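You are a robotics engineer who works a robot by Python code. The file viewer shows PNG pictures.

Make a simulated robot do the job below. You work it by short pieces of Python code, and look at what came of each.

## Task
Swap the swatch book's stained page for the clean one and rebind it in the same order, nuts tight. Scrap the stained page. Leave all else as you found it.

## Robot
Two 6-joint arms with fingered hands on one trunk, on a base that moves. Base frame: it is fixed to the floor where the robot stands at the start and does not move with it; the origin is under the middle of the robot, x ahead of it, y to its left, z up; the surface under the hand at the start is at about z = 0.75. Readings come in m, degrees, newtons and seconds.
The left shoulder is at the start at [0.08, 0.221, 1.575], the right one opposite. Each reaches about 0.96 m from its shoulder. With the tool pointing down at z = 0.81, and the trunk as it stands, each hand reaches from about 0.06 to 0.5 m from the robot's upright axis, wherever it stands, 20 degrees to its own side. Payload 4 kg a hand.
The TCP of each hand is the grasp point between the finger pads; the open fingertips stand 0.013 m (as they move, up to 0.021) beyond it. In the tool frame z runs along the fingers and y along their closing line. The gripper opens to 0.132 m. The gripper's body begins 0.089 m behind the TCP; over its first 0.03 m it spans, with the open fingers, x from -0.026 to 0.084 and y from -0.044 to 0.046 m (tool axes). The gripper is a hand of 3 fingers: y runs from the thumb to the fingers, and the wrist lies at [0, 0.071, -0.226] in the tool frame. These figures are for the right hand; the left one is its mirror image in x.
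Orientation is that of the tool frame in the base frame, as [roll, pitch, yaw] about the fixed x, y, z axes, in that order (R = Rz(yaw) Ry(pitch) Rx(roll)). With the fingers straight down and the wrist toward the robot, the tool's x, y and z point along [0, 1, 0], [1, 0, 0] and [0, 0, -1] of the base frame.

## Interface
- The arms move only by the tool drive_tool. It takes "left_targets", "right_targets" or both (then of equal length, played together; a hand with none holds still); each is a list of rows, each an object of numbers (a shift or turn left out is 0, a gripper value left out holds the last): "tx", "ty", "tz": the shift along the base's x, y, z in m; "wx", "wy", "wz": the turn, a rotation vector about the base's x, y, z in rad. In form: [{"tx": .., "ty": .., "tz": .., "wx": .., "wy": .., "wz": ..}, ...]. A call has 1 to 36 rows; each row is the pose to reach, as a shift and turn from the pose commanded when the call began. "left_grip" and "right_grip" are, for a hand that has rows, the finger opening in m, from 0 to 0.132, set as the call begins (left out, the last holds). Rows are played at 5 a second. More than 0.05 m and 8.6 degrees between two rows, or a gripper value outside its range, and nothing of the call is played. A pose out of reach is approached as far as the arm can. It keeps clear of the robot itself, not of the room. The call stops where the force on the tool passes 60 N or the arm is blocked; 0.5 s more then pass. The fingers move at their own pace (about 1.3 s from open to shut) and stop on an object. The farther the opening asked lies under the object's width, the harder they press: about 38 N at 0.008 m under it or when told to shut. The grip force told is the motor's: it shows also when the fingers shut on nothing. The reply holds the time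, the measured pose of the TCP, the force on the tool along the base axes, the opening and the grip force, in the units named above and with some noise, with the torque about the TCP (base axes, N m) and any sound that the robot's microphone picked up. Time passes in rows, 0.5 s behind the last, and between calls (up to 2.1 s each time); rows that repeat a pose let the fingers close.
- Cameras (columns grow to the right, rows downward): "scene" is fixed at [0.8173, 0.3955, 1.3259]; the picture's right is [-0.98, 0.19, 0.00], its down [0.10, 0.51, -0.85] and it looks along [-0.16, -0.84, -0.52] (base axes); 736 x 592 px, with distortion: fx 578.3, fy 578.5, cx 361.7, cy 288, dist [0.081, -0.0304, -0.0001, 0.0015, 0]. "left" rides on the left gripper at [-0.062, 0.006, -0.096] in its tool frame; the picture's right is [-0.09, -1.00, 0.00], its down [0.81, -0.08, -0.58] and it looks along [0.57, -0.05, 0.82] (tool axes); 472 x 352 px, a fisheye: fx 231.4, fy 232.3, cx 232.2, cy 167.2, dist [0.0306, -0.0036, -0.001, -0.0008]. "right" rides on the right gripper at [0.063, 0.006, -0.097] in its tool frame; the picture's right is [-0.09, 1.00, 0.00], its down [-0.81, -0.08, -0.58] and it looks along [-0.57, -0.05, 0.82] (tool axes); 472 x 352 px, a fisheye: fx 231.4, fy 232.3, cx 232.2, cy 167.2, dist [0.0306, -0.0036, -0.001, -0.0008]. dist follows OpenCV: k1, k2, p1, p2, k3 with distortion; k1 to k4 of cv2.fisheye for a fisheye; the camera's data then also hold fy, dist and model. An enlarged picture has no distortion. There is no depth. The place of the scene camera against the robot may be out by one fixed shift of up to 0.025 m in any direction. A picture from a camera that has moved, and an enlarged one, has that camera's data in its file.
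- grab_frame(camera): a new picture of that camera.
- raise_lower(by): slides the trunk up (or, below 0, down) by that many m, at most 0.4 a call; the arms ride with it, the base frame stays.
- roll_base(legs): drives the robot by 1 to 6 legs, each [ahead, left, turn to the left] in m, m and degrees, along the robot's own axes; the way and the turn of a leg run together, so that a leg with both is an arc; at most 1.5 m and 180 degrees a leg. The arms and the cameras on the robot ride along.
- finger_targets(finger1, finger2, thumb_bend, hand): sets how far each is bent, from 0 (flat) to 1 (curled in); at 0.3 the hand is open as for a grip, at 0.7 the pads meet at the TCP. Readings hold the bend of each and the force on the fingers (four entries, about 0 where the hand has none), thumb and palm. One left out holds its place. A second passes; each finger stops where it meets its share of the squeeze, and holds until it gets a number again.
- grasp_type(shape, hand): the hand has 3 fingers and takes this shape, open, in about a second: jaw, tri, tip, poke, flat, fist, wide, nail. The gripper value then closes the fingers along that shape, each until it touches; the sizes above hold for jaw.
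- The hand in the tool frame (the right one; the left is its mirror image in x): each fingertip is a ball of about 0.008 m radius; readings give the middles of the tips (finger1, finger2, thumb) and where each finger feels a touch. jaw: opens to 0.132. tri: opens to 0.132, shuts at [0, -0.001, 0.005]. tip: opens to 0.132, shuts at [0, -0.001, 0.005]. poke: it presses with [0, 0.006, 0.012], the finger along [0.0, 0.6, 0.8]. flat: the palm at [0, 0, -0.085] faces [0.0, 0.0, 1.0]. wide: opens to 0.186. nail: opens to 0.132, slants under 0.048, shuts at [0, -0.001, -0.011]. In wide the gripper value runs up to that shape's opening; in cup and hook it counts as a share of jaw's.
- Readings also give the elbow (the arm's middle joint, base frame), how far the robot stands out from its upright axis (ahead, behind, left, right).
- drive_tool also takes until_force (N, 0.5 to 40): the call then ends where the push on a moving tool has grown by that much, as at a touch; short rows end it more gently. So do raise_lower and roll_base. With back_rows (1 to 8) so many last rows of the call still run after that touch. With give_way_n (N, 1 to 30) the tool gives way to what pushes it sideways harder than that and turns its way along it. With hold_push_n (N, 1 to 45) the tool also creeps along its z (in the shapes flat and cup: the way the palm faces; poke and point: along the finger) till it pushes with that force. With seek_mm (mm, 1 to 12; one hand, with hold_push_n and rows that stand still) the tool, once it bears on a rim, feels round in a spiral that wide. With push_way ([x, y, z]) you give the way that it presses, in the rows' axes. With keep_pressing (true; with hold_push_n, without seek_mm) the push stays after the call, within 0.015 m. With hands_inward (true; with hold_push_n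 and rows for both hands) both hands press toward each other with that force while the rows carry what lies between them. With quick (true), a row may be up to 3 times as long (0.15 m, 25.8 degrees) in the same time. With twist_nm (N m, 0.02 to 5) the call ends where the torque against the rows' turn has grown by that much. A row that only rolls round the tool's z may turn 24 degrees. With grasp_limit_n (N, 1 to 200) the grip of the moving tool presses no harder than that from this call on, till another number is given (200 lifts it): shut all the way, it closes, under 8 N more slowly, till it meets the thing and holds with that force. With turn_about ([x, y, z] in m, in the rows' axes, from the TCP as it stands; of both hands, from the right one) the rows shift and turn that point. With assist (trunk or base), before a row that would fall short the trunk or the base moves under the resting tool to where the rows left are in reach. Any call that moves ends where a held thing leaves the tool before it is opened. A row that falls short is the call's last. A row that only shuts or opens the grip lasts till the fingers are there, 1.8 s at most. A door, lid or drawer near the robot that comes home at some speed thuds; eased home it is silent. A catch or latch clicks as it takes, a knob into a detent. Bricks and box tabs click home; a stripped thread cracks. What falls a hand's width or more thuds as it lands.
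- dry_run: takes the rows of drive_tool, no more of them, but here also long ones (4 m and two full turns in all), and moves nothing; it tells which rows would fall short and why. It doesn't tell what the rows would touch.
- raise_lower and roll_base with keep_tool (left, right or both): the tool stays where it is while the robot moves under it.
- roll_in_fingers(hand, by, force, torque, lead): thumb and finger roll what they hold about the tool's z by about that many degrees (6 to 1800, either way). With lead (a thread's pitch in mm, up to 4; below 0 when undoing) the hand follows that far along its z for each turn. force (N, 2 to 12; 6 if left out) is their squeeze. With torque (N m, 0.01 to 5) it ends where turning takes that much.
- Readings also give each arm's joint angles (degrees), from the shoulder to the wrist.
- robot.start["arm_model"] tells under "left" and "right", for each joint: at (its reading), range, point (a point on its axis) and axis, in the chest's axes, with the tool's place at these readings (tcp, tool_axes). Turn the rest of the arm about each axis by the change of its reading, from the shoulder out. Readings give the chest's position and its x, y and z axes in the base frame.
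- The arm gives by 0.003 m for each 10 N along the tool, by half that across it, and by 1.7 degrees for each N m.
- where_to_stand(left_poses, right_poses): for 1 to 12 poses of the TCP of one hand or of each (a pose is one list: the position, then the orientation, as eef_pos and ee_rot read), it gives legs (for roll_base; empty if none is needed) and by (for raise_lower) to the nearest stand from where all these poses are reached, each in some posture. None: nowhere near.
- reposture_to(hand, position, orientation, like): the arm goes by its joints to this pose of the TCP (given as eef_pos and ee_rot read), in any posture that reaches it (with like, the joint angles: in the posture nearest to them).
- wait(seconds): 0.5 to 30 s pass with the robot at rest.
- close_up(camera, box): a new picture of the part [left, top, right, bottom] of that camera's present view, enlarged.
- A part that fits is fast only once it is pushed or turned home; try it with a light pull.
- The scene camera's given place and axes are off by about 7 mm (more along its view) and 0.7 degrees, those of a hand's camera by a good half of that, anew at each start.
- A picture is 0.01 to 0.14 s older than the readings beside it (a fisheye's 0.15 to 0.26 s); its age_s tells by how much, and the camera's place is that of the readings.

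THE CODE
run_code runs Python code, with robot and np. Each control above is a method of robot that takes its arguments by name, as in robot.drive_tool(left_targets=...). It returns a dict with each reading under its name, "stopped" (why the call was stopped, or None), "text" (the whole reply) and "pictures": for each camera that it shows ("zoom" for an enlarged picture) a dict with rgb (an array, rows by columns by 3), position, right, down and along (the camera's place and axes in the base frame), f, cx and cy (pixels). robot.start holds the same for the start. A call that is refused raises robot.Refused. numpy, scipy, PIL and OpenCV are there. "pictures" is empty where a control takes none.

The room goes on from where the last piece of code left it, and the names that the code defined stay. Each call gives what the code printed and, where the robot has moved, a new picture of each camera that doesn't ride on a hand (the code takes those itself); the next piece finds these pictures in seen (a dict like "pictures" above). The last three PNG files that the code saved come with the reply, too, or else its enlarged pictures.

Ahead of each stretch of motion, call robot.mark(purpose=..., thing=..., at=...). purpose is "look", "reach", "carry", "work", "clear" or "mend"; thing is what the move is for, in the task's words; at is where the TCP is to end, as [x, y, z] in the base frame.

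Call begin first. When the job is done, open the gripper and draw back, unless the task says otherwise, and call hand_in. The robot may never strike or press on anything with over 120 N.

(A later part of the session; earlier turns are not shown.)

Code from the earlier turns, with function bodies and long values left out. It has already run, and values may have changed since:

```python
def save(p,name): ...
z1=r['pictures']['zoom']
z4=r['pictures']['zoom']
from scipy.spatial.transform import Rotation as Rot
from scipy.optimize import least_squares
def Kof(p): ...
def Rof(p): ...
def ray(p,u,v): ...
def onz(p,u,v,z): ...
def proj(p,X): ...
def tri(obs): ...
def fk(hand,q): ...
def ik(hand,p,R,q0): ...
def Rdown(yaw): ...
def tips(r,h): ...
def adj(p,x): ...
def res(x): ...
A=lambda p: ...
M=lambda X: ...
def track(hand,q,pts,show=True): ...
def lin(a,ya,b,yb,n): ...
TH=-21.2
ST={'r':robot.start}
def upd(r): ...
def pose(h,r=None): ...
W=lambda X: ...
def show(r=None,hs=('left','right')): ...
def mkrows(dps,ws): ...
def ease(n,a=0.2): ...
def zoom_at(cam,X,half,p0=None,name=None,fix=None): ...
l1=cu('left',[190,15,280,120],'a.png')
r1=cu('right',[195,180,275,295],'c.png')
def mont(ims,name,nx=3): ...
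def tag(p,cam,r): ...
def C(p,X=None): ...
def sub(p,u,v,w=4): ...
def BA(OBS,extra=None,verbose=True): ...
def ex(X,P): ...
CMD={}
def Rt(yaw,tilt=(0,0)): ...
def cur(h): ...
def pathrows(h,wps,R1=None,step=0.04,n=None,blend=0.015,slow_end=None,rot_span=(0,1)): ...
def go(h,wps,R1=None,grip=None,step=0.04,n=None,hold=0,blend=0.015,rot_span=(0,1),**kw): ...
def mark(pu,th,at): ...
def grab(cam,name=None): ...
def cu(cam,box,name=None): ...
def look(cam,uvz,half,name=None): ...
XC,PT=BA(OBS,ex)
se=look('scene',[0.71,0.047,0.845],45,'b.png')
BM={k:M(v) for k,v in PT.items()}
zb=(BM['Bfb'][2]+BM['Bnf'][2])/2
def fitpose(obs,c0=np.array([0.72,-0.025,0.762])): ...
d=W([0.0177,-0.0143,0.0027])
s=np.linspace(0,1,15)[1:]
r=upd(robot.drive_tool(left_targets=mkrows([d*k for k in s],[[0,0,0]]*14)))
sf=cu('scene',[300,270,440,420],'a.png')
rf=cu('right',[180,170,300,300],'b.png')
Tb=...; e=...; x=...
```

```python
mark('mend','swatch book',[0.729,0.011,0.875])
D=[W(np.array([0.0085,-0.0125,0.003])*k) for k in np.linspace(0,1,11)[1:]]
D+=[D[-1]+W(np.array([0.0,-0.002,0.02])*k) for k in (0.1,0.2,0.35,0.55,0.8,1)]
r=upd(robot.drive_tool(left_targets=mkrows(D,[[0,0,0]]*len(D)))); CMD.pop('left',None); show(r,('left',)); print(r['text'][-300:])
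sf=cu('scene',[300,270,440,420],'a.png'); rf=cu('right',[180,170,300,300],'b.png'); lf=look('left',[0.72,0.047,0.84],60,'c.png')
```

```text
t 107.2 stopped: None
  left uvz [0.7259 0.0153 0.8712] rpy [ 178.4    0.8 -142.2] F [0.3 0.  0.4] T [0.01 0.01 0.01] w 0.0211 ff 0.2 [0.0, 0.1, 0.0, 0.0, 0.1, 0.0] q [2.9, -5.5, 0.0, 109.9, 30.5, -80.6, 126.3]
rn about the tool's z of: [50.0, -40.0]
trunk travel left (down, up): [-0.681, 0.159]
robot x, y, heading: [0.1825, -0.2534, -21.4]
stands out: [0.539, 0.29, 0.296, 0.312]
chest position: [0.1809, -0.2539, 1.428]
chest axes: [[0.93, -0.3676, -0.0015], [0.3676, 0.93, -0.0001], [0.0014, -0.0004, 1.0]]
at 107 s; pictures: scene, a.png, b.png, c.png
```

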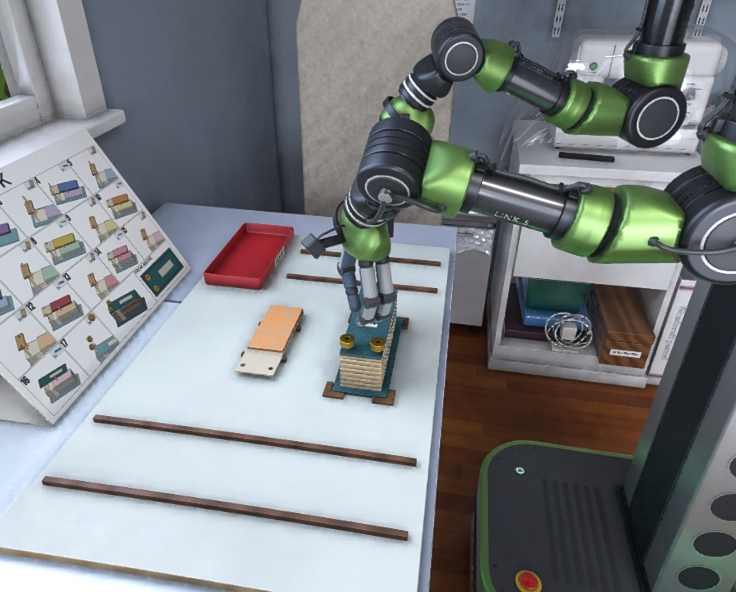

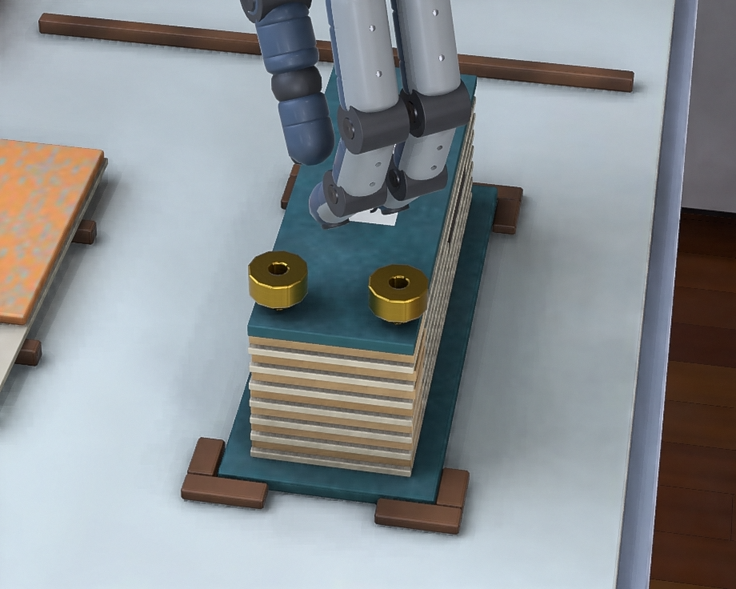

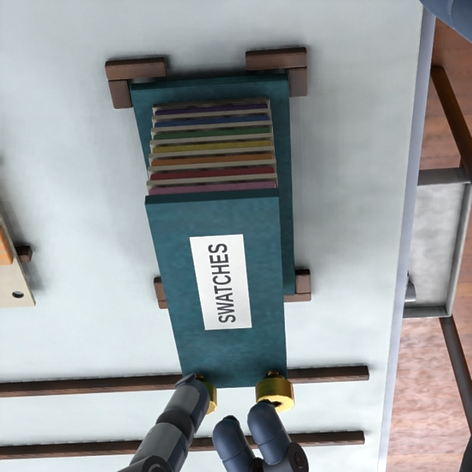

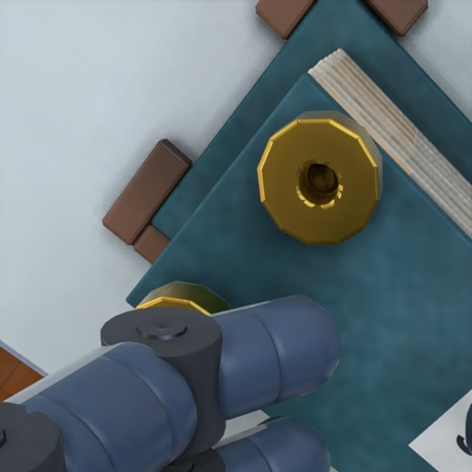

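```python
x,Tb,e=fitpose([('Lff',rf,190,237),('Lnf',rf,243,234),('Lnb',rf,251,327),('Lfb',rf,205,330),('Cff',rf,145,203),('Cnf',rf,279,196),('Nf',sf,278,269),('Nn',sf,399,282),('Bfb',sf,218,474),('Bff',rf,131,88),('Bnf',rf,288,77),('Cnf',sf,477,75),('Bnb',sf,436,500),('Bnf',sf,496,189),('Nf',lf,319,183)])
print(x[:3],np.degrees(x[3:]),e.round(1))
for k in ('Bfb','Bnb','Bnf','Bff','Nn','Nf'): print(k,BM[k],Tb(BM[k]))
sg=cu('scene',[380,300,420,345],'a.png'); rg=cu('right',[198,180,270,215],'b.png'); sh=cu('scene',[315,350,415,415],'c.png')
```

```text
[-0.0003  0.0001  0.0031] [-1.6475  0.0126 -0.0224] [-0.1  0.1  0.  -0.   0.9 -0.2  0.6 -0.6  0.1  0.6  0.  -1.5 -0.2 -0.7 -0.5 -0.4 -0.4  0.7 -0.3  0.4  0.4  0.3 -0.4  0.3 -0.1 -0.4  0.4 -0.7 -0.4 -0.8]
Bfb [0.7587 0.0707 0.7659] [0.7584 0.0709 0.7662]
Bnb [0.6802 0.0687 0.7667] [0.68   0.0689 0.767 ]
Bnf [ 0.6801 -0.1192  0.7674] [ 0.6798 -0.1189  0.7732]
Bff [ 0.7582 -0.1189  0.7667] [ 0.7579 -0.1186  0.7724]
Nn [0.6989 0.0469 0.8447] [0.6987 0.0493 0.8456]
Nf [0.741  0.0467 0.8446] [0.7407 0.0492 0.8455]
at 107 s; pictures: a.png, b.png, c.png
```

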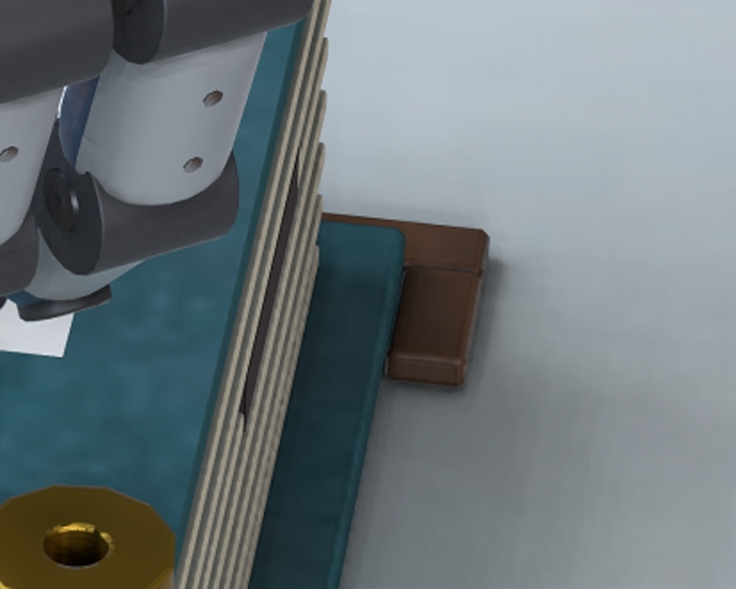

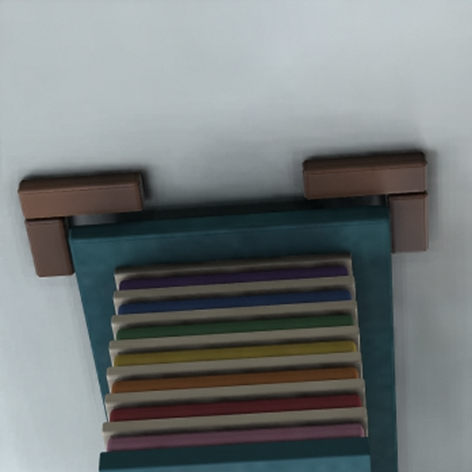

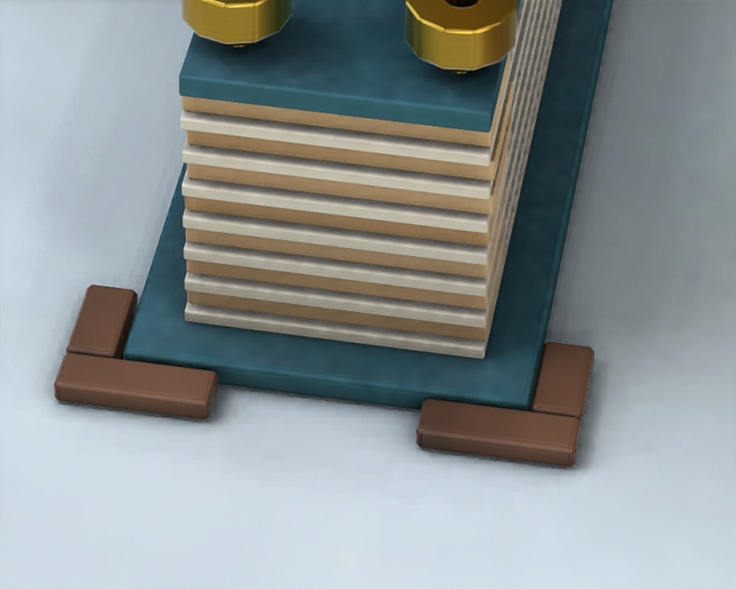

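```python
si=look('scene',[0.725,0.03,0.885],35,'a.png'); li=cu('left',[70,100,210,220],'b.png'); lj=cu('left',[250,125,390,245],'c.png')
rC=ST['r']; print(rC['left_fingertips'],proj(C(si),tips(rC,'left')),proj(C(li),tips(rC,'left')))
```

```text
[[-0.0124, 0.0179, 0.0049], [0.012, 0.019, 0.0063], [0.0001, -0.0202, 0.0042]] [[360.8449 443.4441]
 [529.9588 410.397 ]
 [310.9671 277.5565]] [[443.3693 148.8454]
 [437.8111 244.4685]
 [619.6754 218.9055]]
at 107 s; pictures: a.png, b.png, c.png
```

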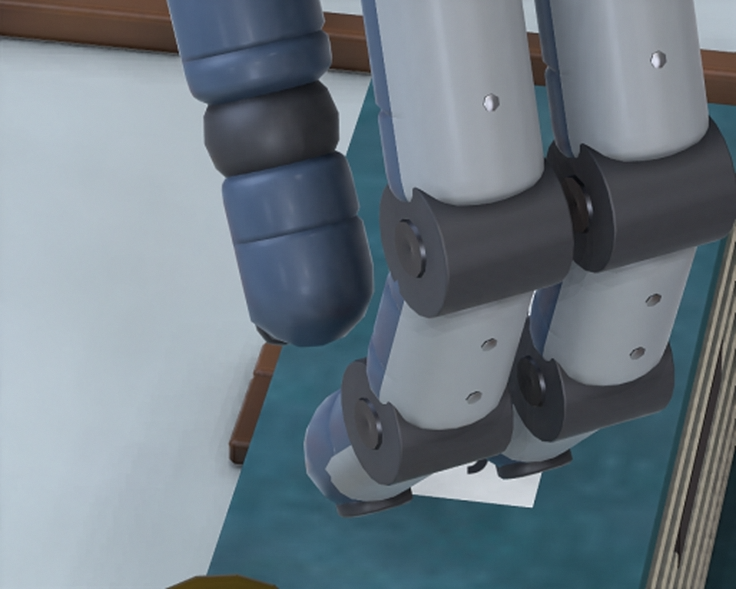

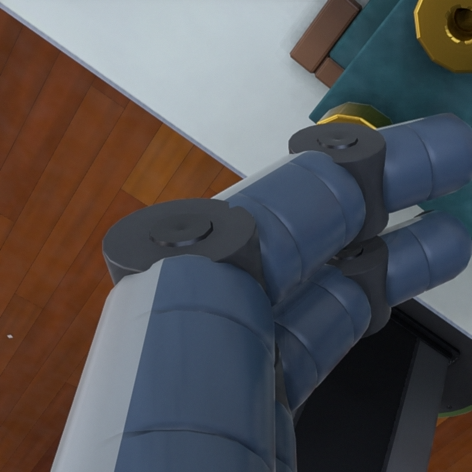

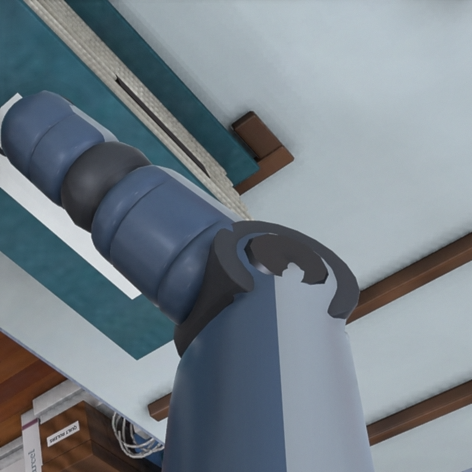

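```python
tp,tR=pose('left',rC)
for a,b in [((366,423),(337,138)),((407,249),(181,228))]:
    X,e=tri([(C(si),*a),(C(li),*b)]); print((X-tp)@tR,e)
X,e=tri([(C(si),272,128),(C(lj),103,184)]); print('thumb joint',(X-tp)@tR,e)
X,e=tri([(C(si),312,288),(C(lj),42,130)]); print('thumb tip',(X-tp)@tR,e)
print(robot.dry_run(right_targets=pathrows('right',[[0.72,-0.085,0.87]],Rt(290))[0])['text'])
for z in (0.843,):
  for yaw in range(130,280,10):
    p=np.array([0.699-0.261,0.047+0.17,z-1.428]); q,e=ik('left',p,Rdown(yaw),[11,-2,0,102,40,-104,88]); print(yaw,q.round(),round(e*1000,1))
```

```text
[-0.0204  0.0345 -0.0103] [0.0003, 0.0003]
[-0.0214  0.0461 -0.0424] [0.0003, 0.0003]
thumb joint [-0.0009 -0.0301 -0.0142] [0.0, 0.0]
thumb tip [ 0.0006 -0.021   0.0065] [0.0001, 0.0001]
every row is in reach
right fingertips at the last pose, as now bent (base frame): [[0.593, -0.352, 0.866], [0.593, -0.328, 0.866], [0.69, -0.342, 0.867]]
130 [   3.    1.    0.   92.   26. -115.   46.] 63.4
140 [   5.    1.    0.   94.   31. -115.   56.] 44.8
150 [   7.    1.    0.   95.   35. -115.   65.] 23.6
160 [   9.    1.    0.   97.   38. -115.   73.] 0.6
170 [  10.   -0.    0.   99.   40. -110.   80.] 0.0
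180 [  10.   -2.    0.  101.   40. -104.   88.] 0.0
190 [ 10.  -4.   0. 103.  40. -97.  96.] 0.0
200 [ 10.  -6.   0. 105.  39. -91. 103.] 0.0
210 [ 10.  -8.   0. 107.  37. -84. 111.] 0.0
220 [  9.  -9.   0. 108.  34. -78. 120.] 0.0
230 [  7. -11.   0. 110.  30. -72. 130.] 0.0
240 [  6. -12.   0. 111.  24. -67. 141.] 0.0
250 [  4. -13.   0. 112.  17. -62. 153.] 0.0
260 [  1. -14.   0. 112.   8. -59. 167.] 0.0
270 [  4. -14.   0. 112.   7. -58. 172.] 23.9
at 107 s; pictures: scene
```

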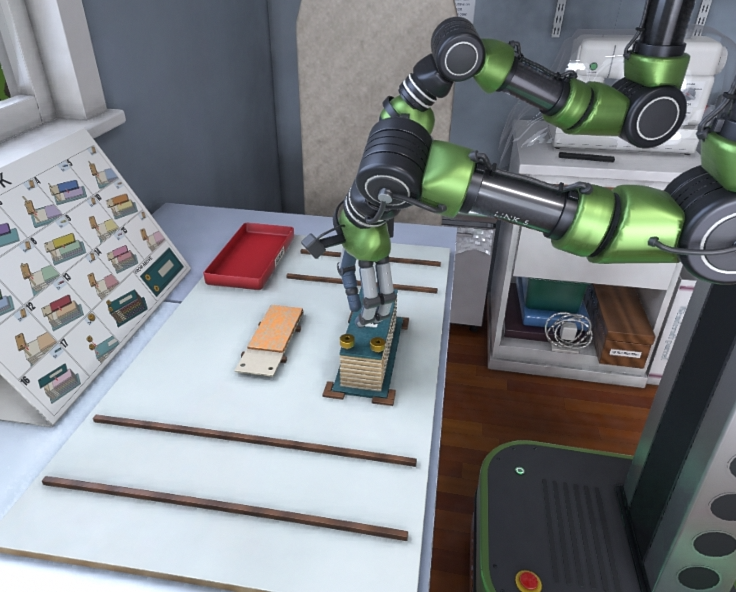

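```python
for yaw in range(90,270,20):
    p=np.array([0.699-0.261,0.047+0.17,0.843-1.558]); q,e=ik('left',p,Rdown(yaw),[11,-2,0,82,40,-104,88]); p[0]+=0.042; q2,e2=ik('left',p,Rdown(yaw),q); print(yaw,q.round(),round(e*1000,1),q2.round(),round(e2*1000,1))
def go2(Lw,LR,Rw,RR,n,lg=None,rg=None,lspan=(0,1),rspan=(0,1),blend=0.02,dry=False,**kw):
    a,ea=pathrows('left',Lw,LR,n=n,blend=blend,rot_span=lspan); b,eb=pathrows('right',Rw,RR,n=n,blend=blend,rot_span=rspan)
    if dry: print(robot.dry_run(left_targets=a,right_targets=b)['text']); return
    if lg is not None: kw['left_grip']=lg
    if rg is not None: kw['right_grip']=rg
    r=upd(robot.drive_tool(left_targets=a,right_targets=b,**kw))
    if r['stopped']: CMD.clear()
    else: CMD['left']=ea; CMD['right']=eb
    show(r); return r
mark('mend','swatch book',[0.72,-0.075,0.86])
r=upd(robot.raise_lower(by=0.13,keep_tool='both')); CMD.clear(); show()
r=go2([[0.699,0.047,0.874]],Rt(180),[[0.72,-0.12,0.90],[0.72,-0.08,0.862]],Rt(285),n=10,lg=0.026,rg=0.02,blend=0.05)
sf=cu('scene',[300,200,440,420],'a.png'); Rg=grab('right','b.png')
```

```text
90 [  -1.   12.    0.   62.    0. -114.    1.] 0.0 [  -1.   20.    0.   50.    0. -110.    1.] 0.0
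110 [   3.   11.    0.   63.   12. -113.   18.] 0.0 [   2.   19.    0.   51.   12. -109.   18.] 0.0
130 [   6.    9.    0.   66.   22. -108.   35.] 0.0 [   5.   17.    0.   55.   22. -105.   34.] 0.0
150 [   8.    6.    0.   69.   31. -101.   51.] 0.0 [  7.  14.   0.  60.  31. -99.  51.] 0.0
170 [ 10.   3.   0.  74.  37. -92.  66.] 0.0 [  9.  10.   0.  65.  37. -90.  66.] 0.0
190 [ 10.  -1.   0.  78.  41. -80.  81.] 0.0 [  9.   5.   0.  70.  41. -79.  81.] 0.0
210 [ 10.  -5.   0.  82.  41. -67.  97.] 0.0 [  9.   2.   0.  75.  41. -66.  98.] 0.0
230 [  7.  -8.   0.  85.  36. -54. 117.] 0.0 [  7.  -2.   0.  79.  36. -53. 118.] 0.0
250 [  4. -10.   0.  87.  23. -42. 144.] 0.0 [  3.  -4.   0.  81.  22. -42. 145.] 0.0
t 109.6 stopped: None
  left uvz [0.7261 0.0151 0.8707] rpy [ 178.4    0.8 -142.2] F [ 0.7 -1.1 -0.1] T [0.01 0.01 0.01] w 0.0211 ff 0.0 [0.1, 0.1, 0.0, 0.1, 0.0, 0.1] q [2.8, -4.5, 0.0, 87.3, 34.4, -62.3, 114.2]
  right uvz [ 0.7052 -0.2926  0.9296] rpy [179.8  -0.1 -90.4] F [-0.2 -0.1  0.2] T [ 0.01  0.   -0.03] w 0.0796 ff 0.1 [0.0, 0.1, 0.0, 0.1, 0.1, 0.1] q [-19.0, -10.2, 0.0, 102.6, -14.8, -55.0, -156.6]
t 112.1 stopped: None
  left uvz [0.6999 0.0473 0.8748] rpy [-179.6   -0.1  179.8] F [-0.2 -0.6  0.8] T [0.   0.02 0.07] w 0.0248 ff 0.1 [0.0, 0.0, 0.0, 0.1, 0.0, 0.0] q [11.3, -1.3, 0.0, 84.3, 39.4, -91.7, 77.0]
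  right uvz [ 0.7212 -0.0809  0.8623] rpy [179.8  -0.2 -75.3] F [ 0.3 -0.7  0.1] T [-0.04 -0.01 -0.01] w 0.0206 ff 0.1 [0.1, 0.0, 0.1, 0.1, 0.0, 0.0] q [-43.5, 9.9, 0.0, 68.8, -25.6, -45.3, -139.0]
at 112 s; pictures: scene, a.png, b.png
```

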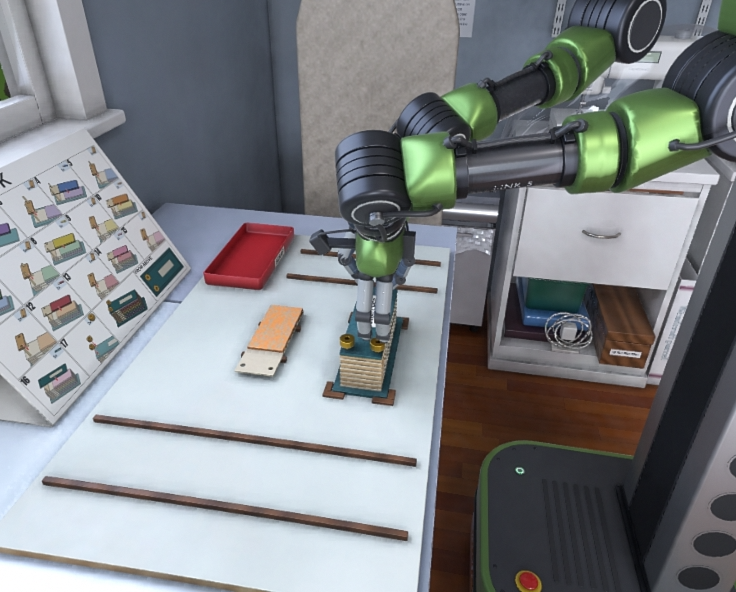

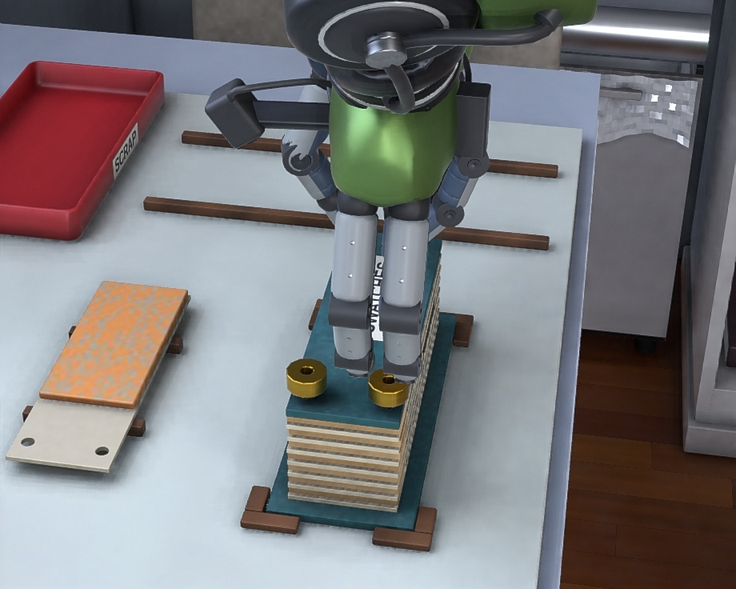

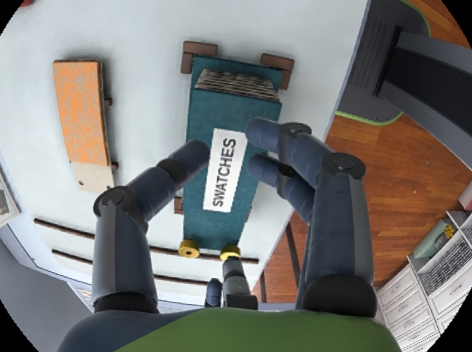

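```python
ra=look('right',[0.7585,-0.115,0.77],18); rb=look('right',[0.680,-0.115,0.77],18); mont([ra,rb],'a.png',2)
lk=look('left',[0.72,0.047,0.84],50,'b.png'); print(M(C(ra)['position']))
```

```text
[ 0.7293 -0.1491  0.9708]
at 112 s; pictures: a.png, b.png
```

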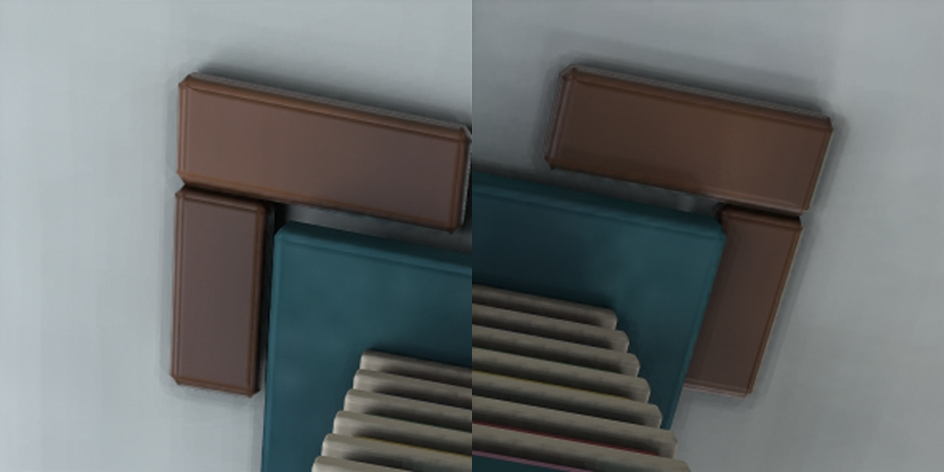

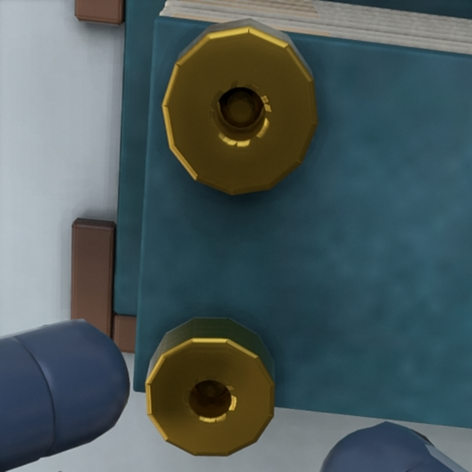

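```python
mark('mend','swatch book',[0.722,-0.08,0.842])
r=go('right',[[0.72,-0.08,0.840]],Rt(285),n=4,until_force=2.0); print(r['right_fingertips'])
D=[W([0.0025*k,0,0]) for k in (0.2,0.4,0.6,0.8,1,1,1,1)]
r=upd(robot.drive_tool(right_targets=mkrows(D,[[0,0,0]]*len(D)),hold_push_n=5,keep_pressing=True)); CMD.pop('right',None); show(r,('right',)); print(r['text'][-400:])
ra=look('right',[0.7585,-0.115,0.77],20); rb=look('right',[0.680,-0.115,0.77],20); mont([ra,rb],'a.png',2)
sf=cu('scene',[300,270,440,420],'b.png')
```

```text
t 113.8 stopped: stopped in row 4 (right hand): the force on the tool changed by as much as was asked; the commanded pose now lies on the row's line, as far along as the tool got
  right uvz [ 0.7218 -0.0814  0.8458] rpy [179.9  -0.1 -75.3] F [-0.2 -0.6  2.2] T [0.04 0.01 0.02] w 0.0201 ff 0.1 [0.5, 0.4, 0.0, 0.0, 0.1, 0.0] q [-43.4, 10.9, 0.0, 64.6, -27.0, -42.4, -137.0]
[[0.012, 0.018, 0.0041], [-0.0116, 0.0177, 0.005], [-0.0003, -0.0187, 0.0037]]
t 116.0 stopped: None
  right uvz [ 0.7238 -0.0799  0.845 ] rpy [179.9  -0.1 -75.3] F [ 0.1 -0.2 -0.4] T [0.03 0.   0.02] w 0.0193 ff 0.0 [0.0, 0.1, 0.1, 0.1, 0.0, 0.1] q [-43.2, 11.3, 0.0, 63.7, -27.2, -41.9, -136.8]
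11.3, 0.0, 63.7, -27.2, -41.9, -136.8]
right_elbow: [0.2761, -0.446, 1.1957]
right joints allow a turn about the tool's z of: [90.0, -20.0]
trunk travel left (down, up): [-0.809, 0.031]
robot x, y, heading: [0.1825, -0.2535, -21.4]
stands out: [0.528, 0.29, 0.354, 0.321]
chest position: [0.1823, -0.2541, 1.5574]
chest axes: [[0.93, -0.3676, -0.0018], [0.3676, 0.93, -0.0008], [0.0019, 0.0001, 1.0]]
at 116 s; pictures: scene, a.png, b.png
```

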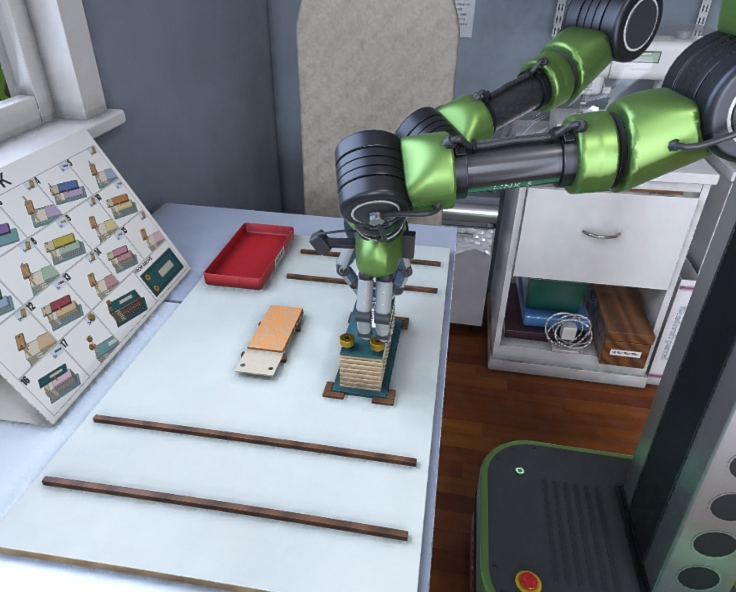

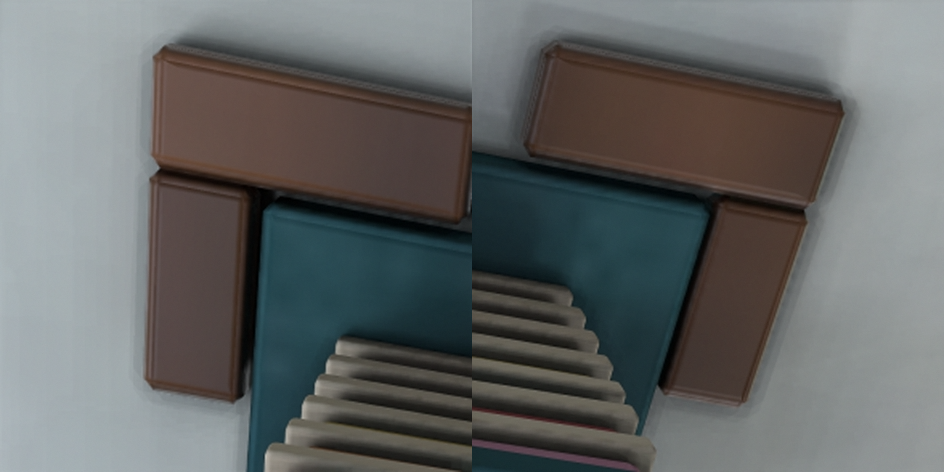

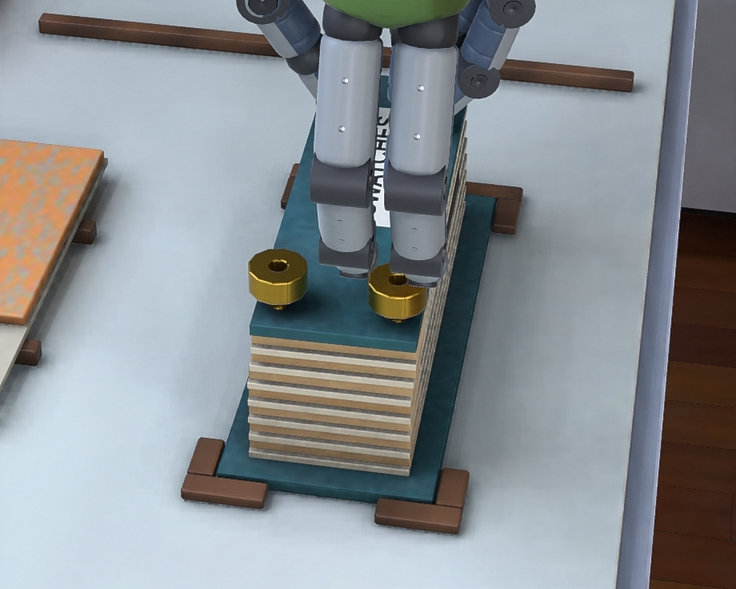

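```python
mark('work','swatch book (hold it down)',[0.72,-0.058,0.841])
r=go('right',[[0.7205,-0.058,0.848],[0.7205,-0.058,0.832]],Rt(280),n=7,until_force=12.0,blend=0.006,rot_span=(0,0.5))
print(r['right_fingertips'])
lk=look('left',[0.72,0.047,0.84],50,'b.png'); sk=look('scene',[0.72,0.047,0.84],30,'a.png'); rk=look('right',[0.72,0.047,0.838],35,'c.png')
```

```text
t 118.1 stopped: stopped in row 7 (right hand): the force on the tool changed by as much as was asked; the commanded pose now lies on the row's line, as far along as the tool got
  right uvz [ 0.7206 -0.0581  0.8427] rpy [179.9  -0.1 -80. ] F [-0.2  0.   1.1] T [ 0.    0.02 -0.01] w 0.0205 ff 0.0 [0.0, 0.7, 0.1, 0.0, 0.1, 0.1] q [-46.1, 14.5, 0.0, 59.2, -32.6, -44.1, -126.6]
[[0.012, 0.018, 0.0041], [-0.0113, 0.0183, 0.0049], [-0.0003, -0.0187, 0.0037]]
at 118 s; pictures: scene, b.png, a.png, c.png
```

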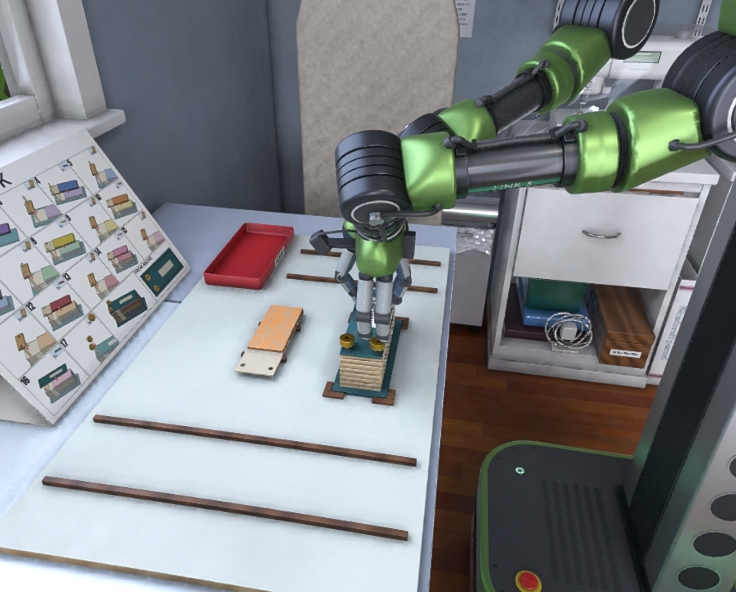

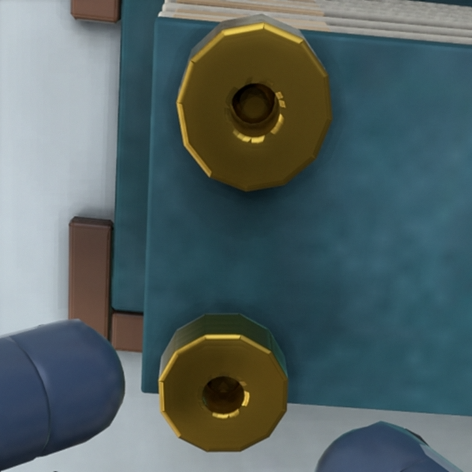

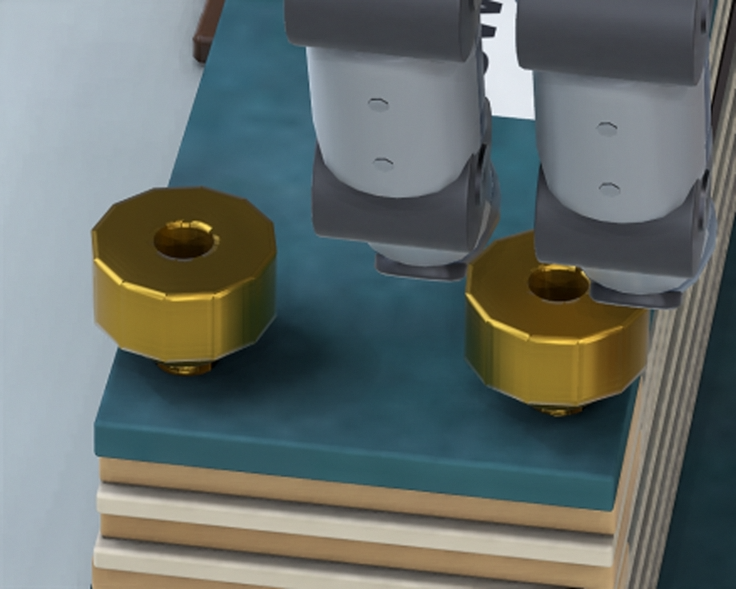

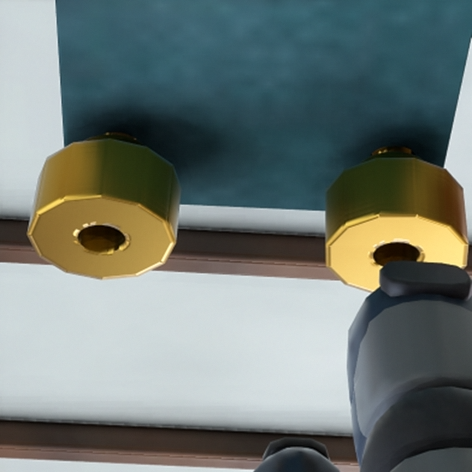

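```python
r=upd(robot.drive_tool(right_targets=mkrows([[0,0,-0.002],[0,0,-0.004]],[[0,0,0]]*2))); CMD.pop('right',None); show(r,('right',))
Xn,e=tri([(C(sk),558,283),(C(lk),223,396),(C(rk),396,255)]); print(M(Xn),e)
Xf,e=tri([(C(sk),184,240),(C(lk),254,109),(C(rk),102,239)]); print(M(Xf),e)
mark('reach','near nut',[0.699,0.0468,0.843])
r=go('left',[[0.6987,0.0467,0.843]],Rt(145),grip=0.025,n=7,rot_span=(0,0.85))
le=look('left',[0.70,0.047,0.84],45,'a.png'); se=look('scene',[0.71,0.047,0.86],60,'b.png')
print(M(onz(C(le),236,236,0.8446)),proj(C(le),W([0.699,0.0468,0.8446])))
```

```text
t 119.1 stopped: None
  right uvz [ 0.7207 -0.0574  0.8424] rpy [-179.8    0.1  -79.9] F [ 0.1 -1.   8.3] T [ 0.02 -0.02 -0.03] w 0.0207 ff 0.0 [0.3, 3.6, 0.0, 0.1, 4.8, 0.0] q [-46.2, 14.5, 0.0, 58.8, -33.0, -43.8, -126.0]
[0.6982 0.0462 0.8438] [0.0009, 0.0005, 0.0005]
[0.7406 0.0461 0.8434] [0.0007, 0.0, 0.0007]
t 120.9 stopped: None
  left uvz [0.6974 0.047  0.8447] rpy [-179.7   -0.1  145. ] F [-0.1  0.5  0.9] T [-0.    0.03 -0.03] w 0.0238 ff 0.1 [0.0, 0.1, 0.0, 0.1, 0.1, 0.0] q [8.4, 6.3, 0.0, 70.1, 29.3, -104.4, 47.1]
[0.703  0.045  0.8446] [[240.3351 270.987 ]]
at 121 s; pictures: scene, a.png, b.png
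```

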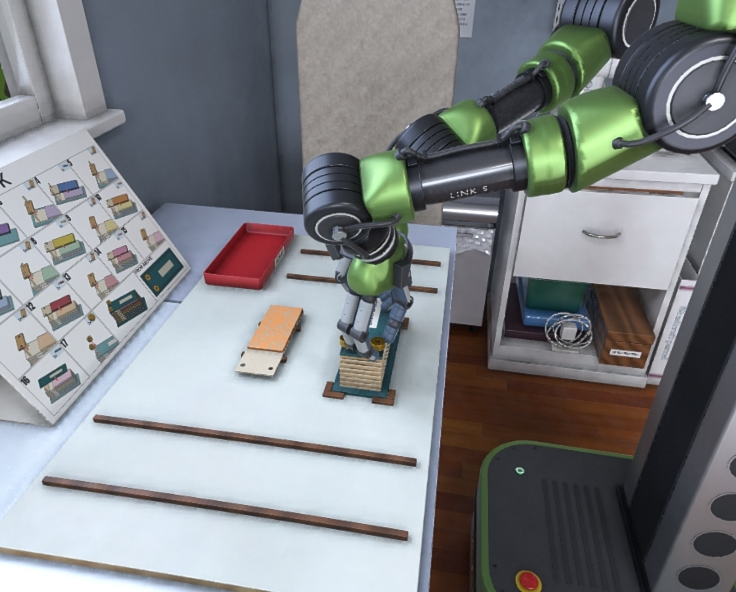

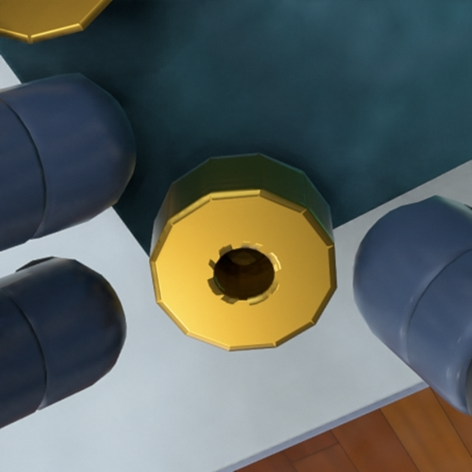

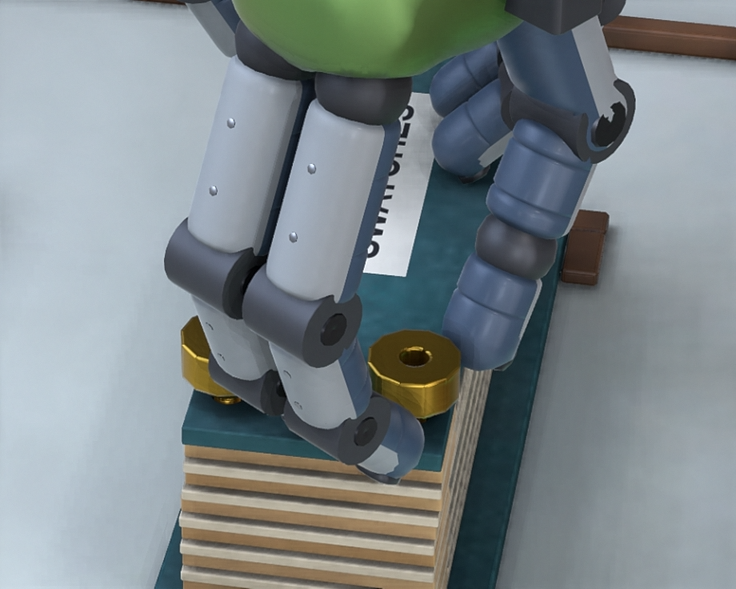

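```python
d=W([0.0014,-0.0003,-0.002])
r=upd(robot.drive_tool(left_targets=mkrows([d],[[0,0,0]])));
mark('work','near nut',[0.699,0.0468,0.843])
r=upd(robot.drive_tool(left_targets=mkrows([[0,0,0]]*2,[[0,0,0]]*2),left_grip=0.0,grasp_limit_n=14)); CMD.pop('left',None); show(r); print(r['left_fingertips'],r.get('left_touch'),r.get('left_mean force'))
def nutc(r):
    T=np.array(r['left_fingertips'])[:,:2]; A_=2*(T[1:]-T[0]); b=(T[1:]**2).sum(1)-(T[0]**2).sum(); c=np.linalg.solve(A_,b); return c,np.linalg.norm(T[0]-c)
print(nutc(r))
le=look('left',[0.70,0.047,0.84],45,'a.png')
```

```text
t 122.8 stopped: None
  left uvz [0.7011 0.0461 0.8432] rpy [-179.8    0.1  145.1] F [0.8 2.7 3.7] T [ 0.03 -0.07  0.04] w 0.0141 ff 9.1 [4.7, 0.7, 0.0, 0.0, 0.5, 0.0] q [8.4, 6.6, 0.0, 69.4, 29.2, -103.9, 47.0]
  right uvz [ 0.7208 -0.0573  0.8422] rpy [-179.9    0.1  -79.9] F [-1.5 -1.6 10.6] T [0.02 0.07 0.05] w 0.0205 ff 0.0 [1.2, 5.6, 0.1, 0.0, 3.4, 0.0] q [-46.2, 14.6, 0.0, 58.7, -32.9, -43.8, -126.2]
[[-0.0125, 0.0103, 0.0054], [0.0126, 0.0118, 0.0055], [0.0006, -0.0198, 0.0035]] [[-0.0096, 0.0078, 0.012], [0.0076, 0.0063, 0.0043], [-0.0005, -0.0116, 0.0032]] [0.46, 1.34, 3.23]
(array([ 0.0008, -0.0018]), np.float64(0.01799694681288136))
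at 123 s; pictures: scene, a.png
```

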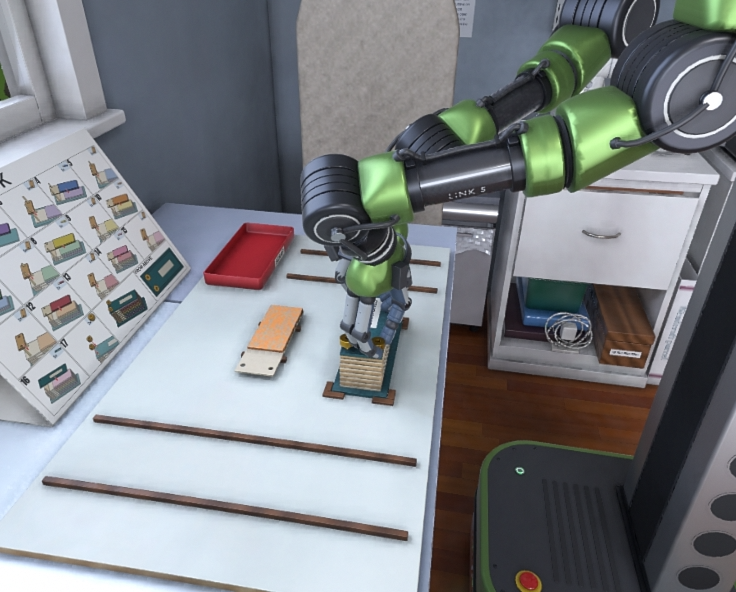

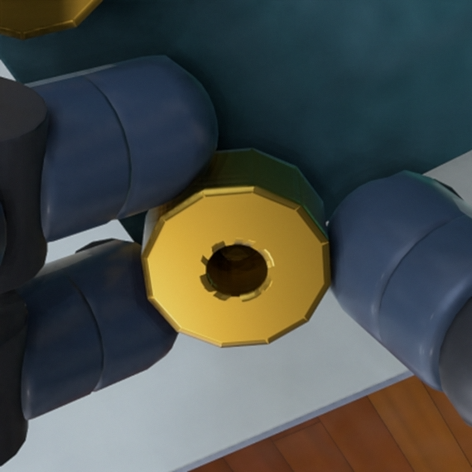

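```python
d=W([-0.0012,-0.0002,0.0015])
r=upd(robot.drive_tool(left_targets=mkrows([d]*3,[[0,0,0]]*3))); show(r); print(r['left_fingertips'],r.get('left_touch'),r.get('left_mean force'),nutc(r))
```

```text
t 124.2 stopped: None
  left uvz [0.6999 0.0477 0.8439] rpy [-179.8    0.   145.1] F [ 3.4  1.7 -3. ] T [ 0.08 -0.05 -0.06] w 0.0132 ff 14.2 [7.4, 9.1, 0.0, 0.0, 10.8, 0.0] q [8.3, 6.4, 0.0, 69.7, 29.1, -104.0, 47.1]
  right uvz [ 0.7207 -0.058   0.8423] rpy [-179.9    0.   -79.8] F [-1.8 -2.3  9.9] T [-0.06 -0.06  0.07] w 0.0191 ff 0.1 [3.2, 1.4, 0.1, 0.0, 6.0, 0.0] q [-46.2, 14.6, 0.0, 58.9, -32.9, -43.9, -126.3]
[[-0.0121, 0.0083, 0.0052], [0.012, 0.0101, 0.0054], [-0.0002, -0.0162, 0.0039]] [[-0.0075, 0.0046, 0.0049], [0.0092, 0.006, 0.0072], [-0.0012, -0.0116, 0.003]] [3.49, 0.83, -2.46] (array([ 0.0007, -0.0006]), np.float64(0.01559457147430064))
at 124 s; pictures: scene
```

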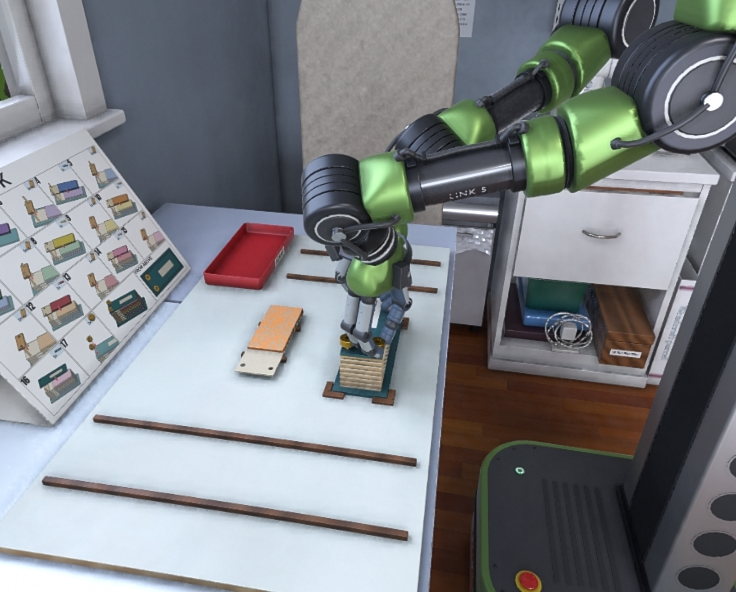

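```python
le0=look('left',[0.70,0.047,0.84],45)
def turn(deg,n,shift=(0,0,0),hold=0,**kw):
    s=np.linspace(0,1,n+1)[1:]; rows=mkrows([W(shift)*k for k in s],[[0,0,np.radians(deg)*k] for k in s]); rows+=[rows[-1]]*hold
    r=upd(robot.drive_tool(left_targets=rows,**kw)); CMD.pop('left',None); return r
r=turn(45,6,(0.0003,0,-0.0003),twist_nm=0.4); show(r); print(r['left_fingertips'],r.get('left_touch'),nutc(r))
le=look('left',[0.70,0.047,0.84],45); mont([le0,le],'a.png',2); se=look('scene',[0.71,0.047,0.84],50,'b.png')
```

```text
t 126.0 stopped: None
  left uvz [0.6988 0.0471 0.8424] rpy [-180.    -0.3  189.6] F [ 0.6  2.4 -0.6] T [0.03 0.01 0.  ] w 0.0123 ff 14.4 [7.4, 8.6, 0.0, 0.0, 10.8, 0.0] q [11.4, -1.5, 0.0, 78.9, 40.5, -81.5, 81.0]
  right uvz [ 0.7202 -0.0581  0.842 ] rpy [-179.8    0.1  -79.9] F [-0.9 -1.8 10.7] T [-0.    0.01 -0.04] w 0.0204 ff 0.2 [1.0, 4.9, 0.0, 0.1, 4.8, 0.1] q [-46.2, 14.6, 0.0, 58.8, -32.9, -43.8, -126.2]
[[-0.0118, 0.0083, 0.0053], [0.012, 0.0101, 0.0054], [-0.0002, -0.0162, 0.0039]] [[-0.0072, 0.0044, 0.0051], [0.0077, 0.006, 0.0055], [-0.0011, -0.0101, 0.0033]] (array([ 0.0008, -0.0007]), np.float64(0.015528412932729635))
at 126 s; pictures: scene, a.png, b.png
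```

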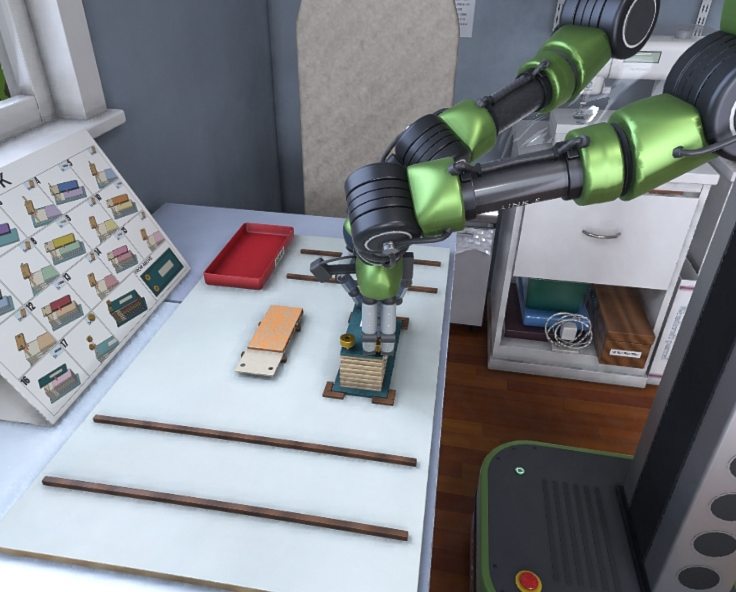

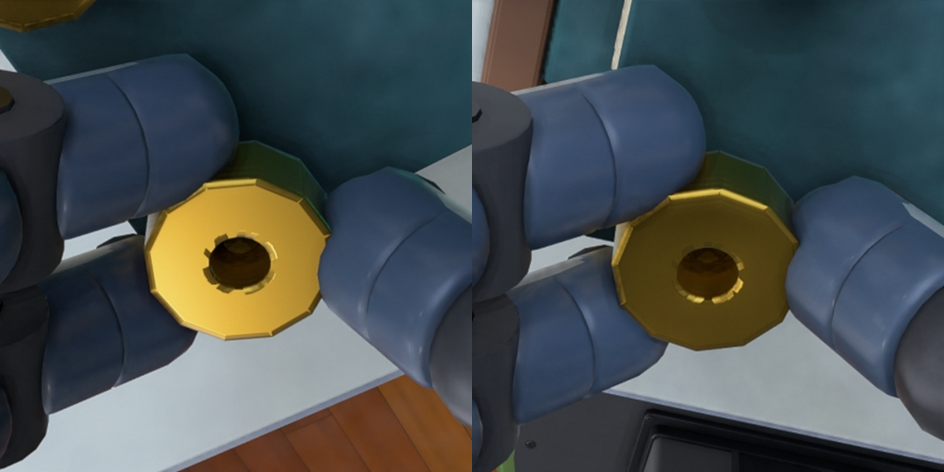

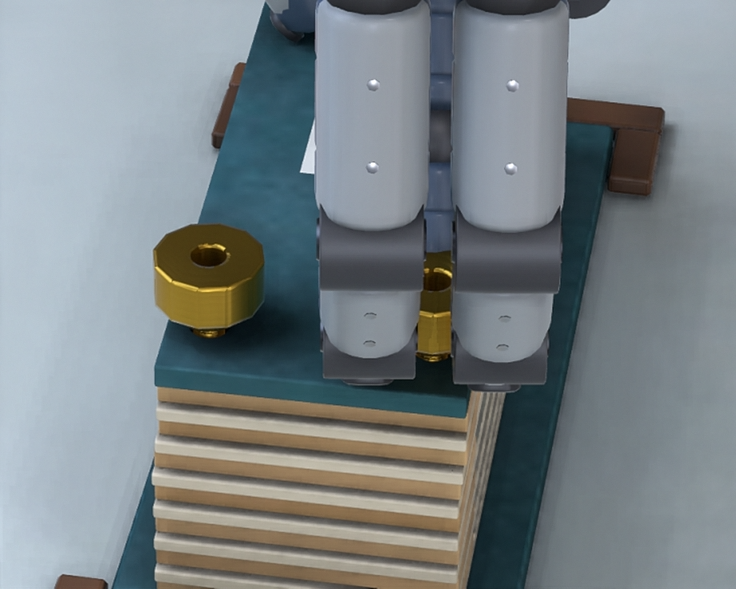

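```python
def yawof(r,h='left'): return (r[h+'_ee_rot'][2]-TH)%360
def brief(tag_,r):
    p,_=pose('left',r); print(tag_,'t',r['t'],M(p),'yaw %.1f'%yawof(r),'F',M(r['left_wrist_force']).round(1),'Tz',r['left_ft_torque'][2],'w',r['left_grip_width'],[r['left_finger forces'][i] for i in (0,1,4)],'Fr',r['right_wrist_force'][2],r['stopped'] or '')
def rollrows(deg,shift,pre=0,maxd=21):
    n=int(np.ceil(abs(deg)/maxd)); s=np.linspace(0,1,n+1)[1:]
    return mkrows([[0,0,0]]*pre+[W(shift)*k for k in s],[[0,0,0]]*pre+[[0,0,np.radians(deg)*k] for k in s])
def back(deg,target=None,gain=0.5,op=0.024,lab='back'):
    sh=np.zeros(3)
    r=upd(robot.drive_tool(left_targets=rollrows(deg,sh,pre=1),left_grip=op)); brief(lab,r); return r
SBOX=[335,325,395,365]
r=upd(robot.drive_tool(left_targets=rollrows(55,(0,0,0.0005)),twist_nm=0.4)); brief('turn',r)
r=back(-100)
n0=cu('scene',SBOX,'a.png')
```

```text
turn t 127.3 [0.6975 0.047  0.8434] yaw 244.8 F [-0.8  4.3 -2.3] Tz -0.04 w 0.012 [8.6, 8.2, 10.4] Fr 11.4 
back t 130.4 [0.6986 0.0459 0.8442] yaw 144.8 F [ 0.4 -0.4  0. ] Tz -0.03 w 0.023 [0.0, 0.0, 0.0] Fr 10.7
at 131 s; pictures: scene, a.png
```

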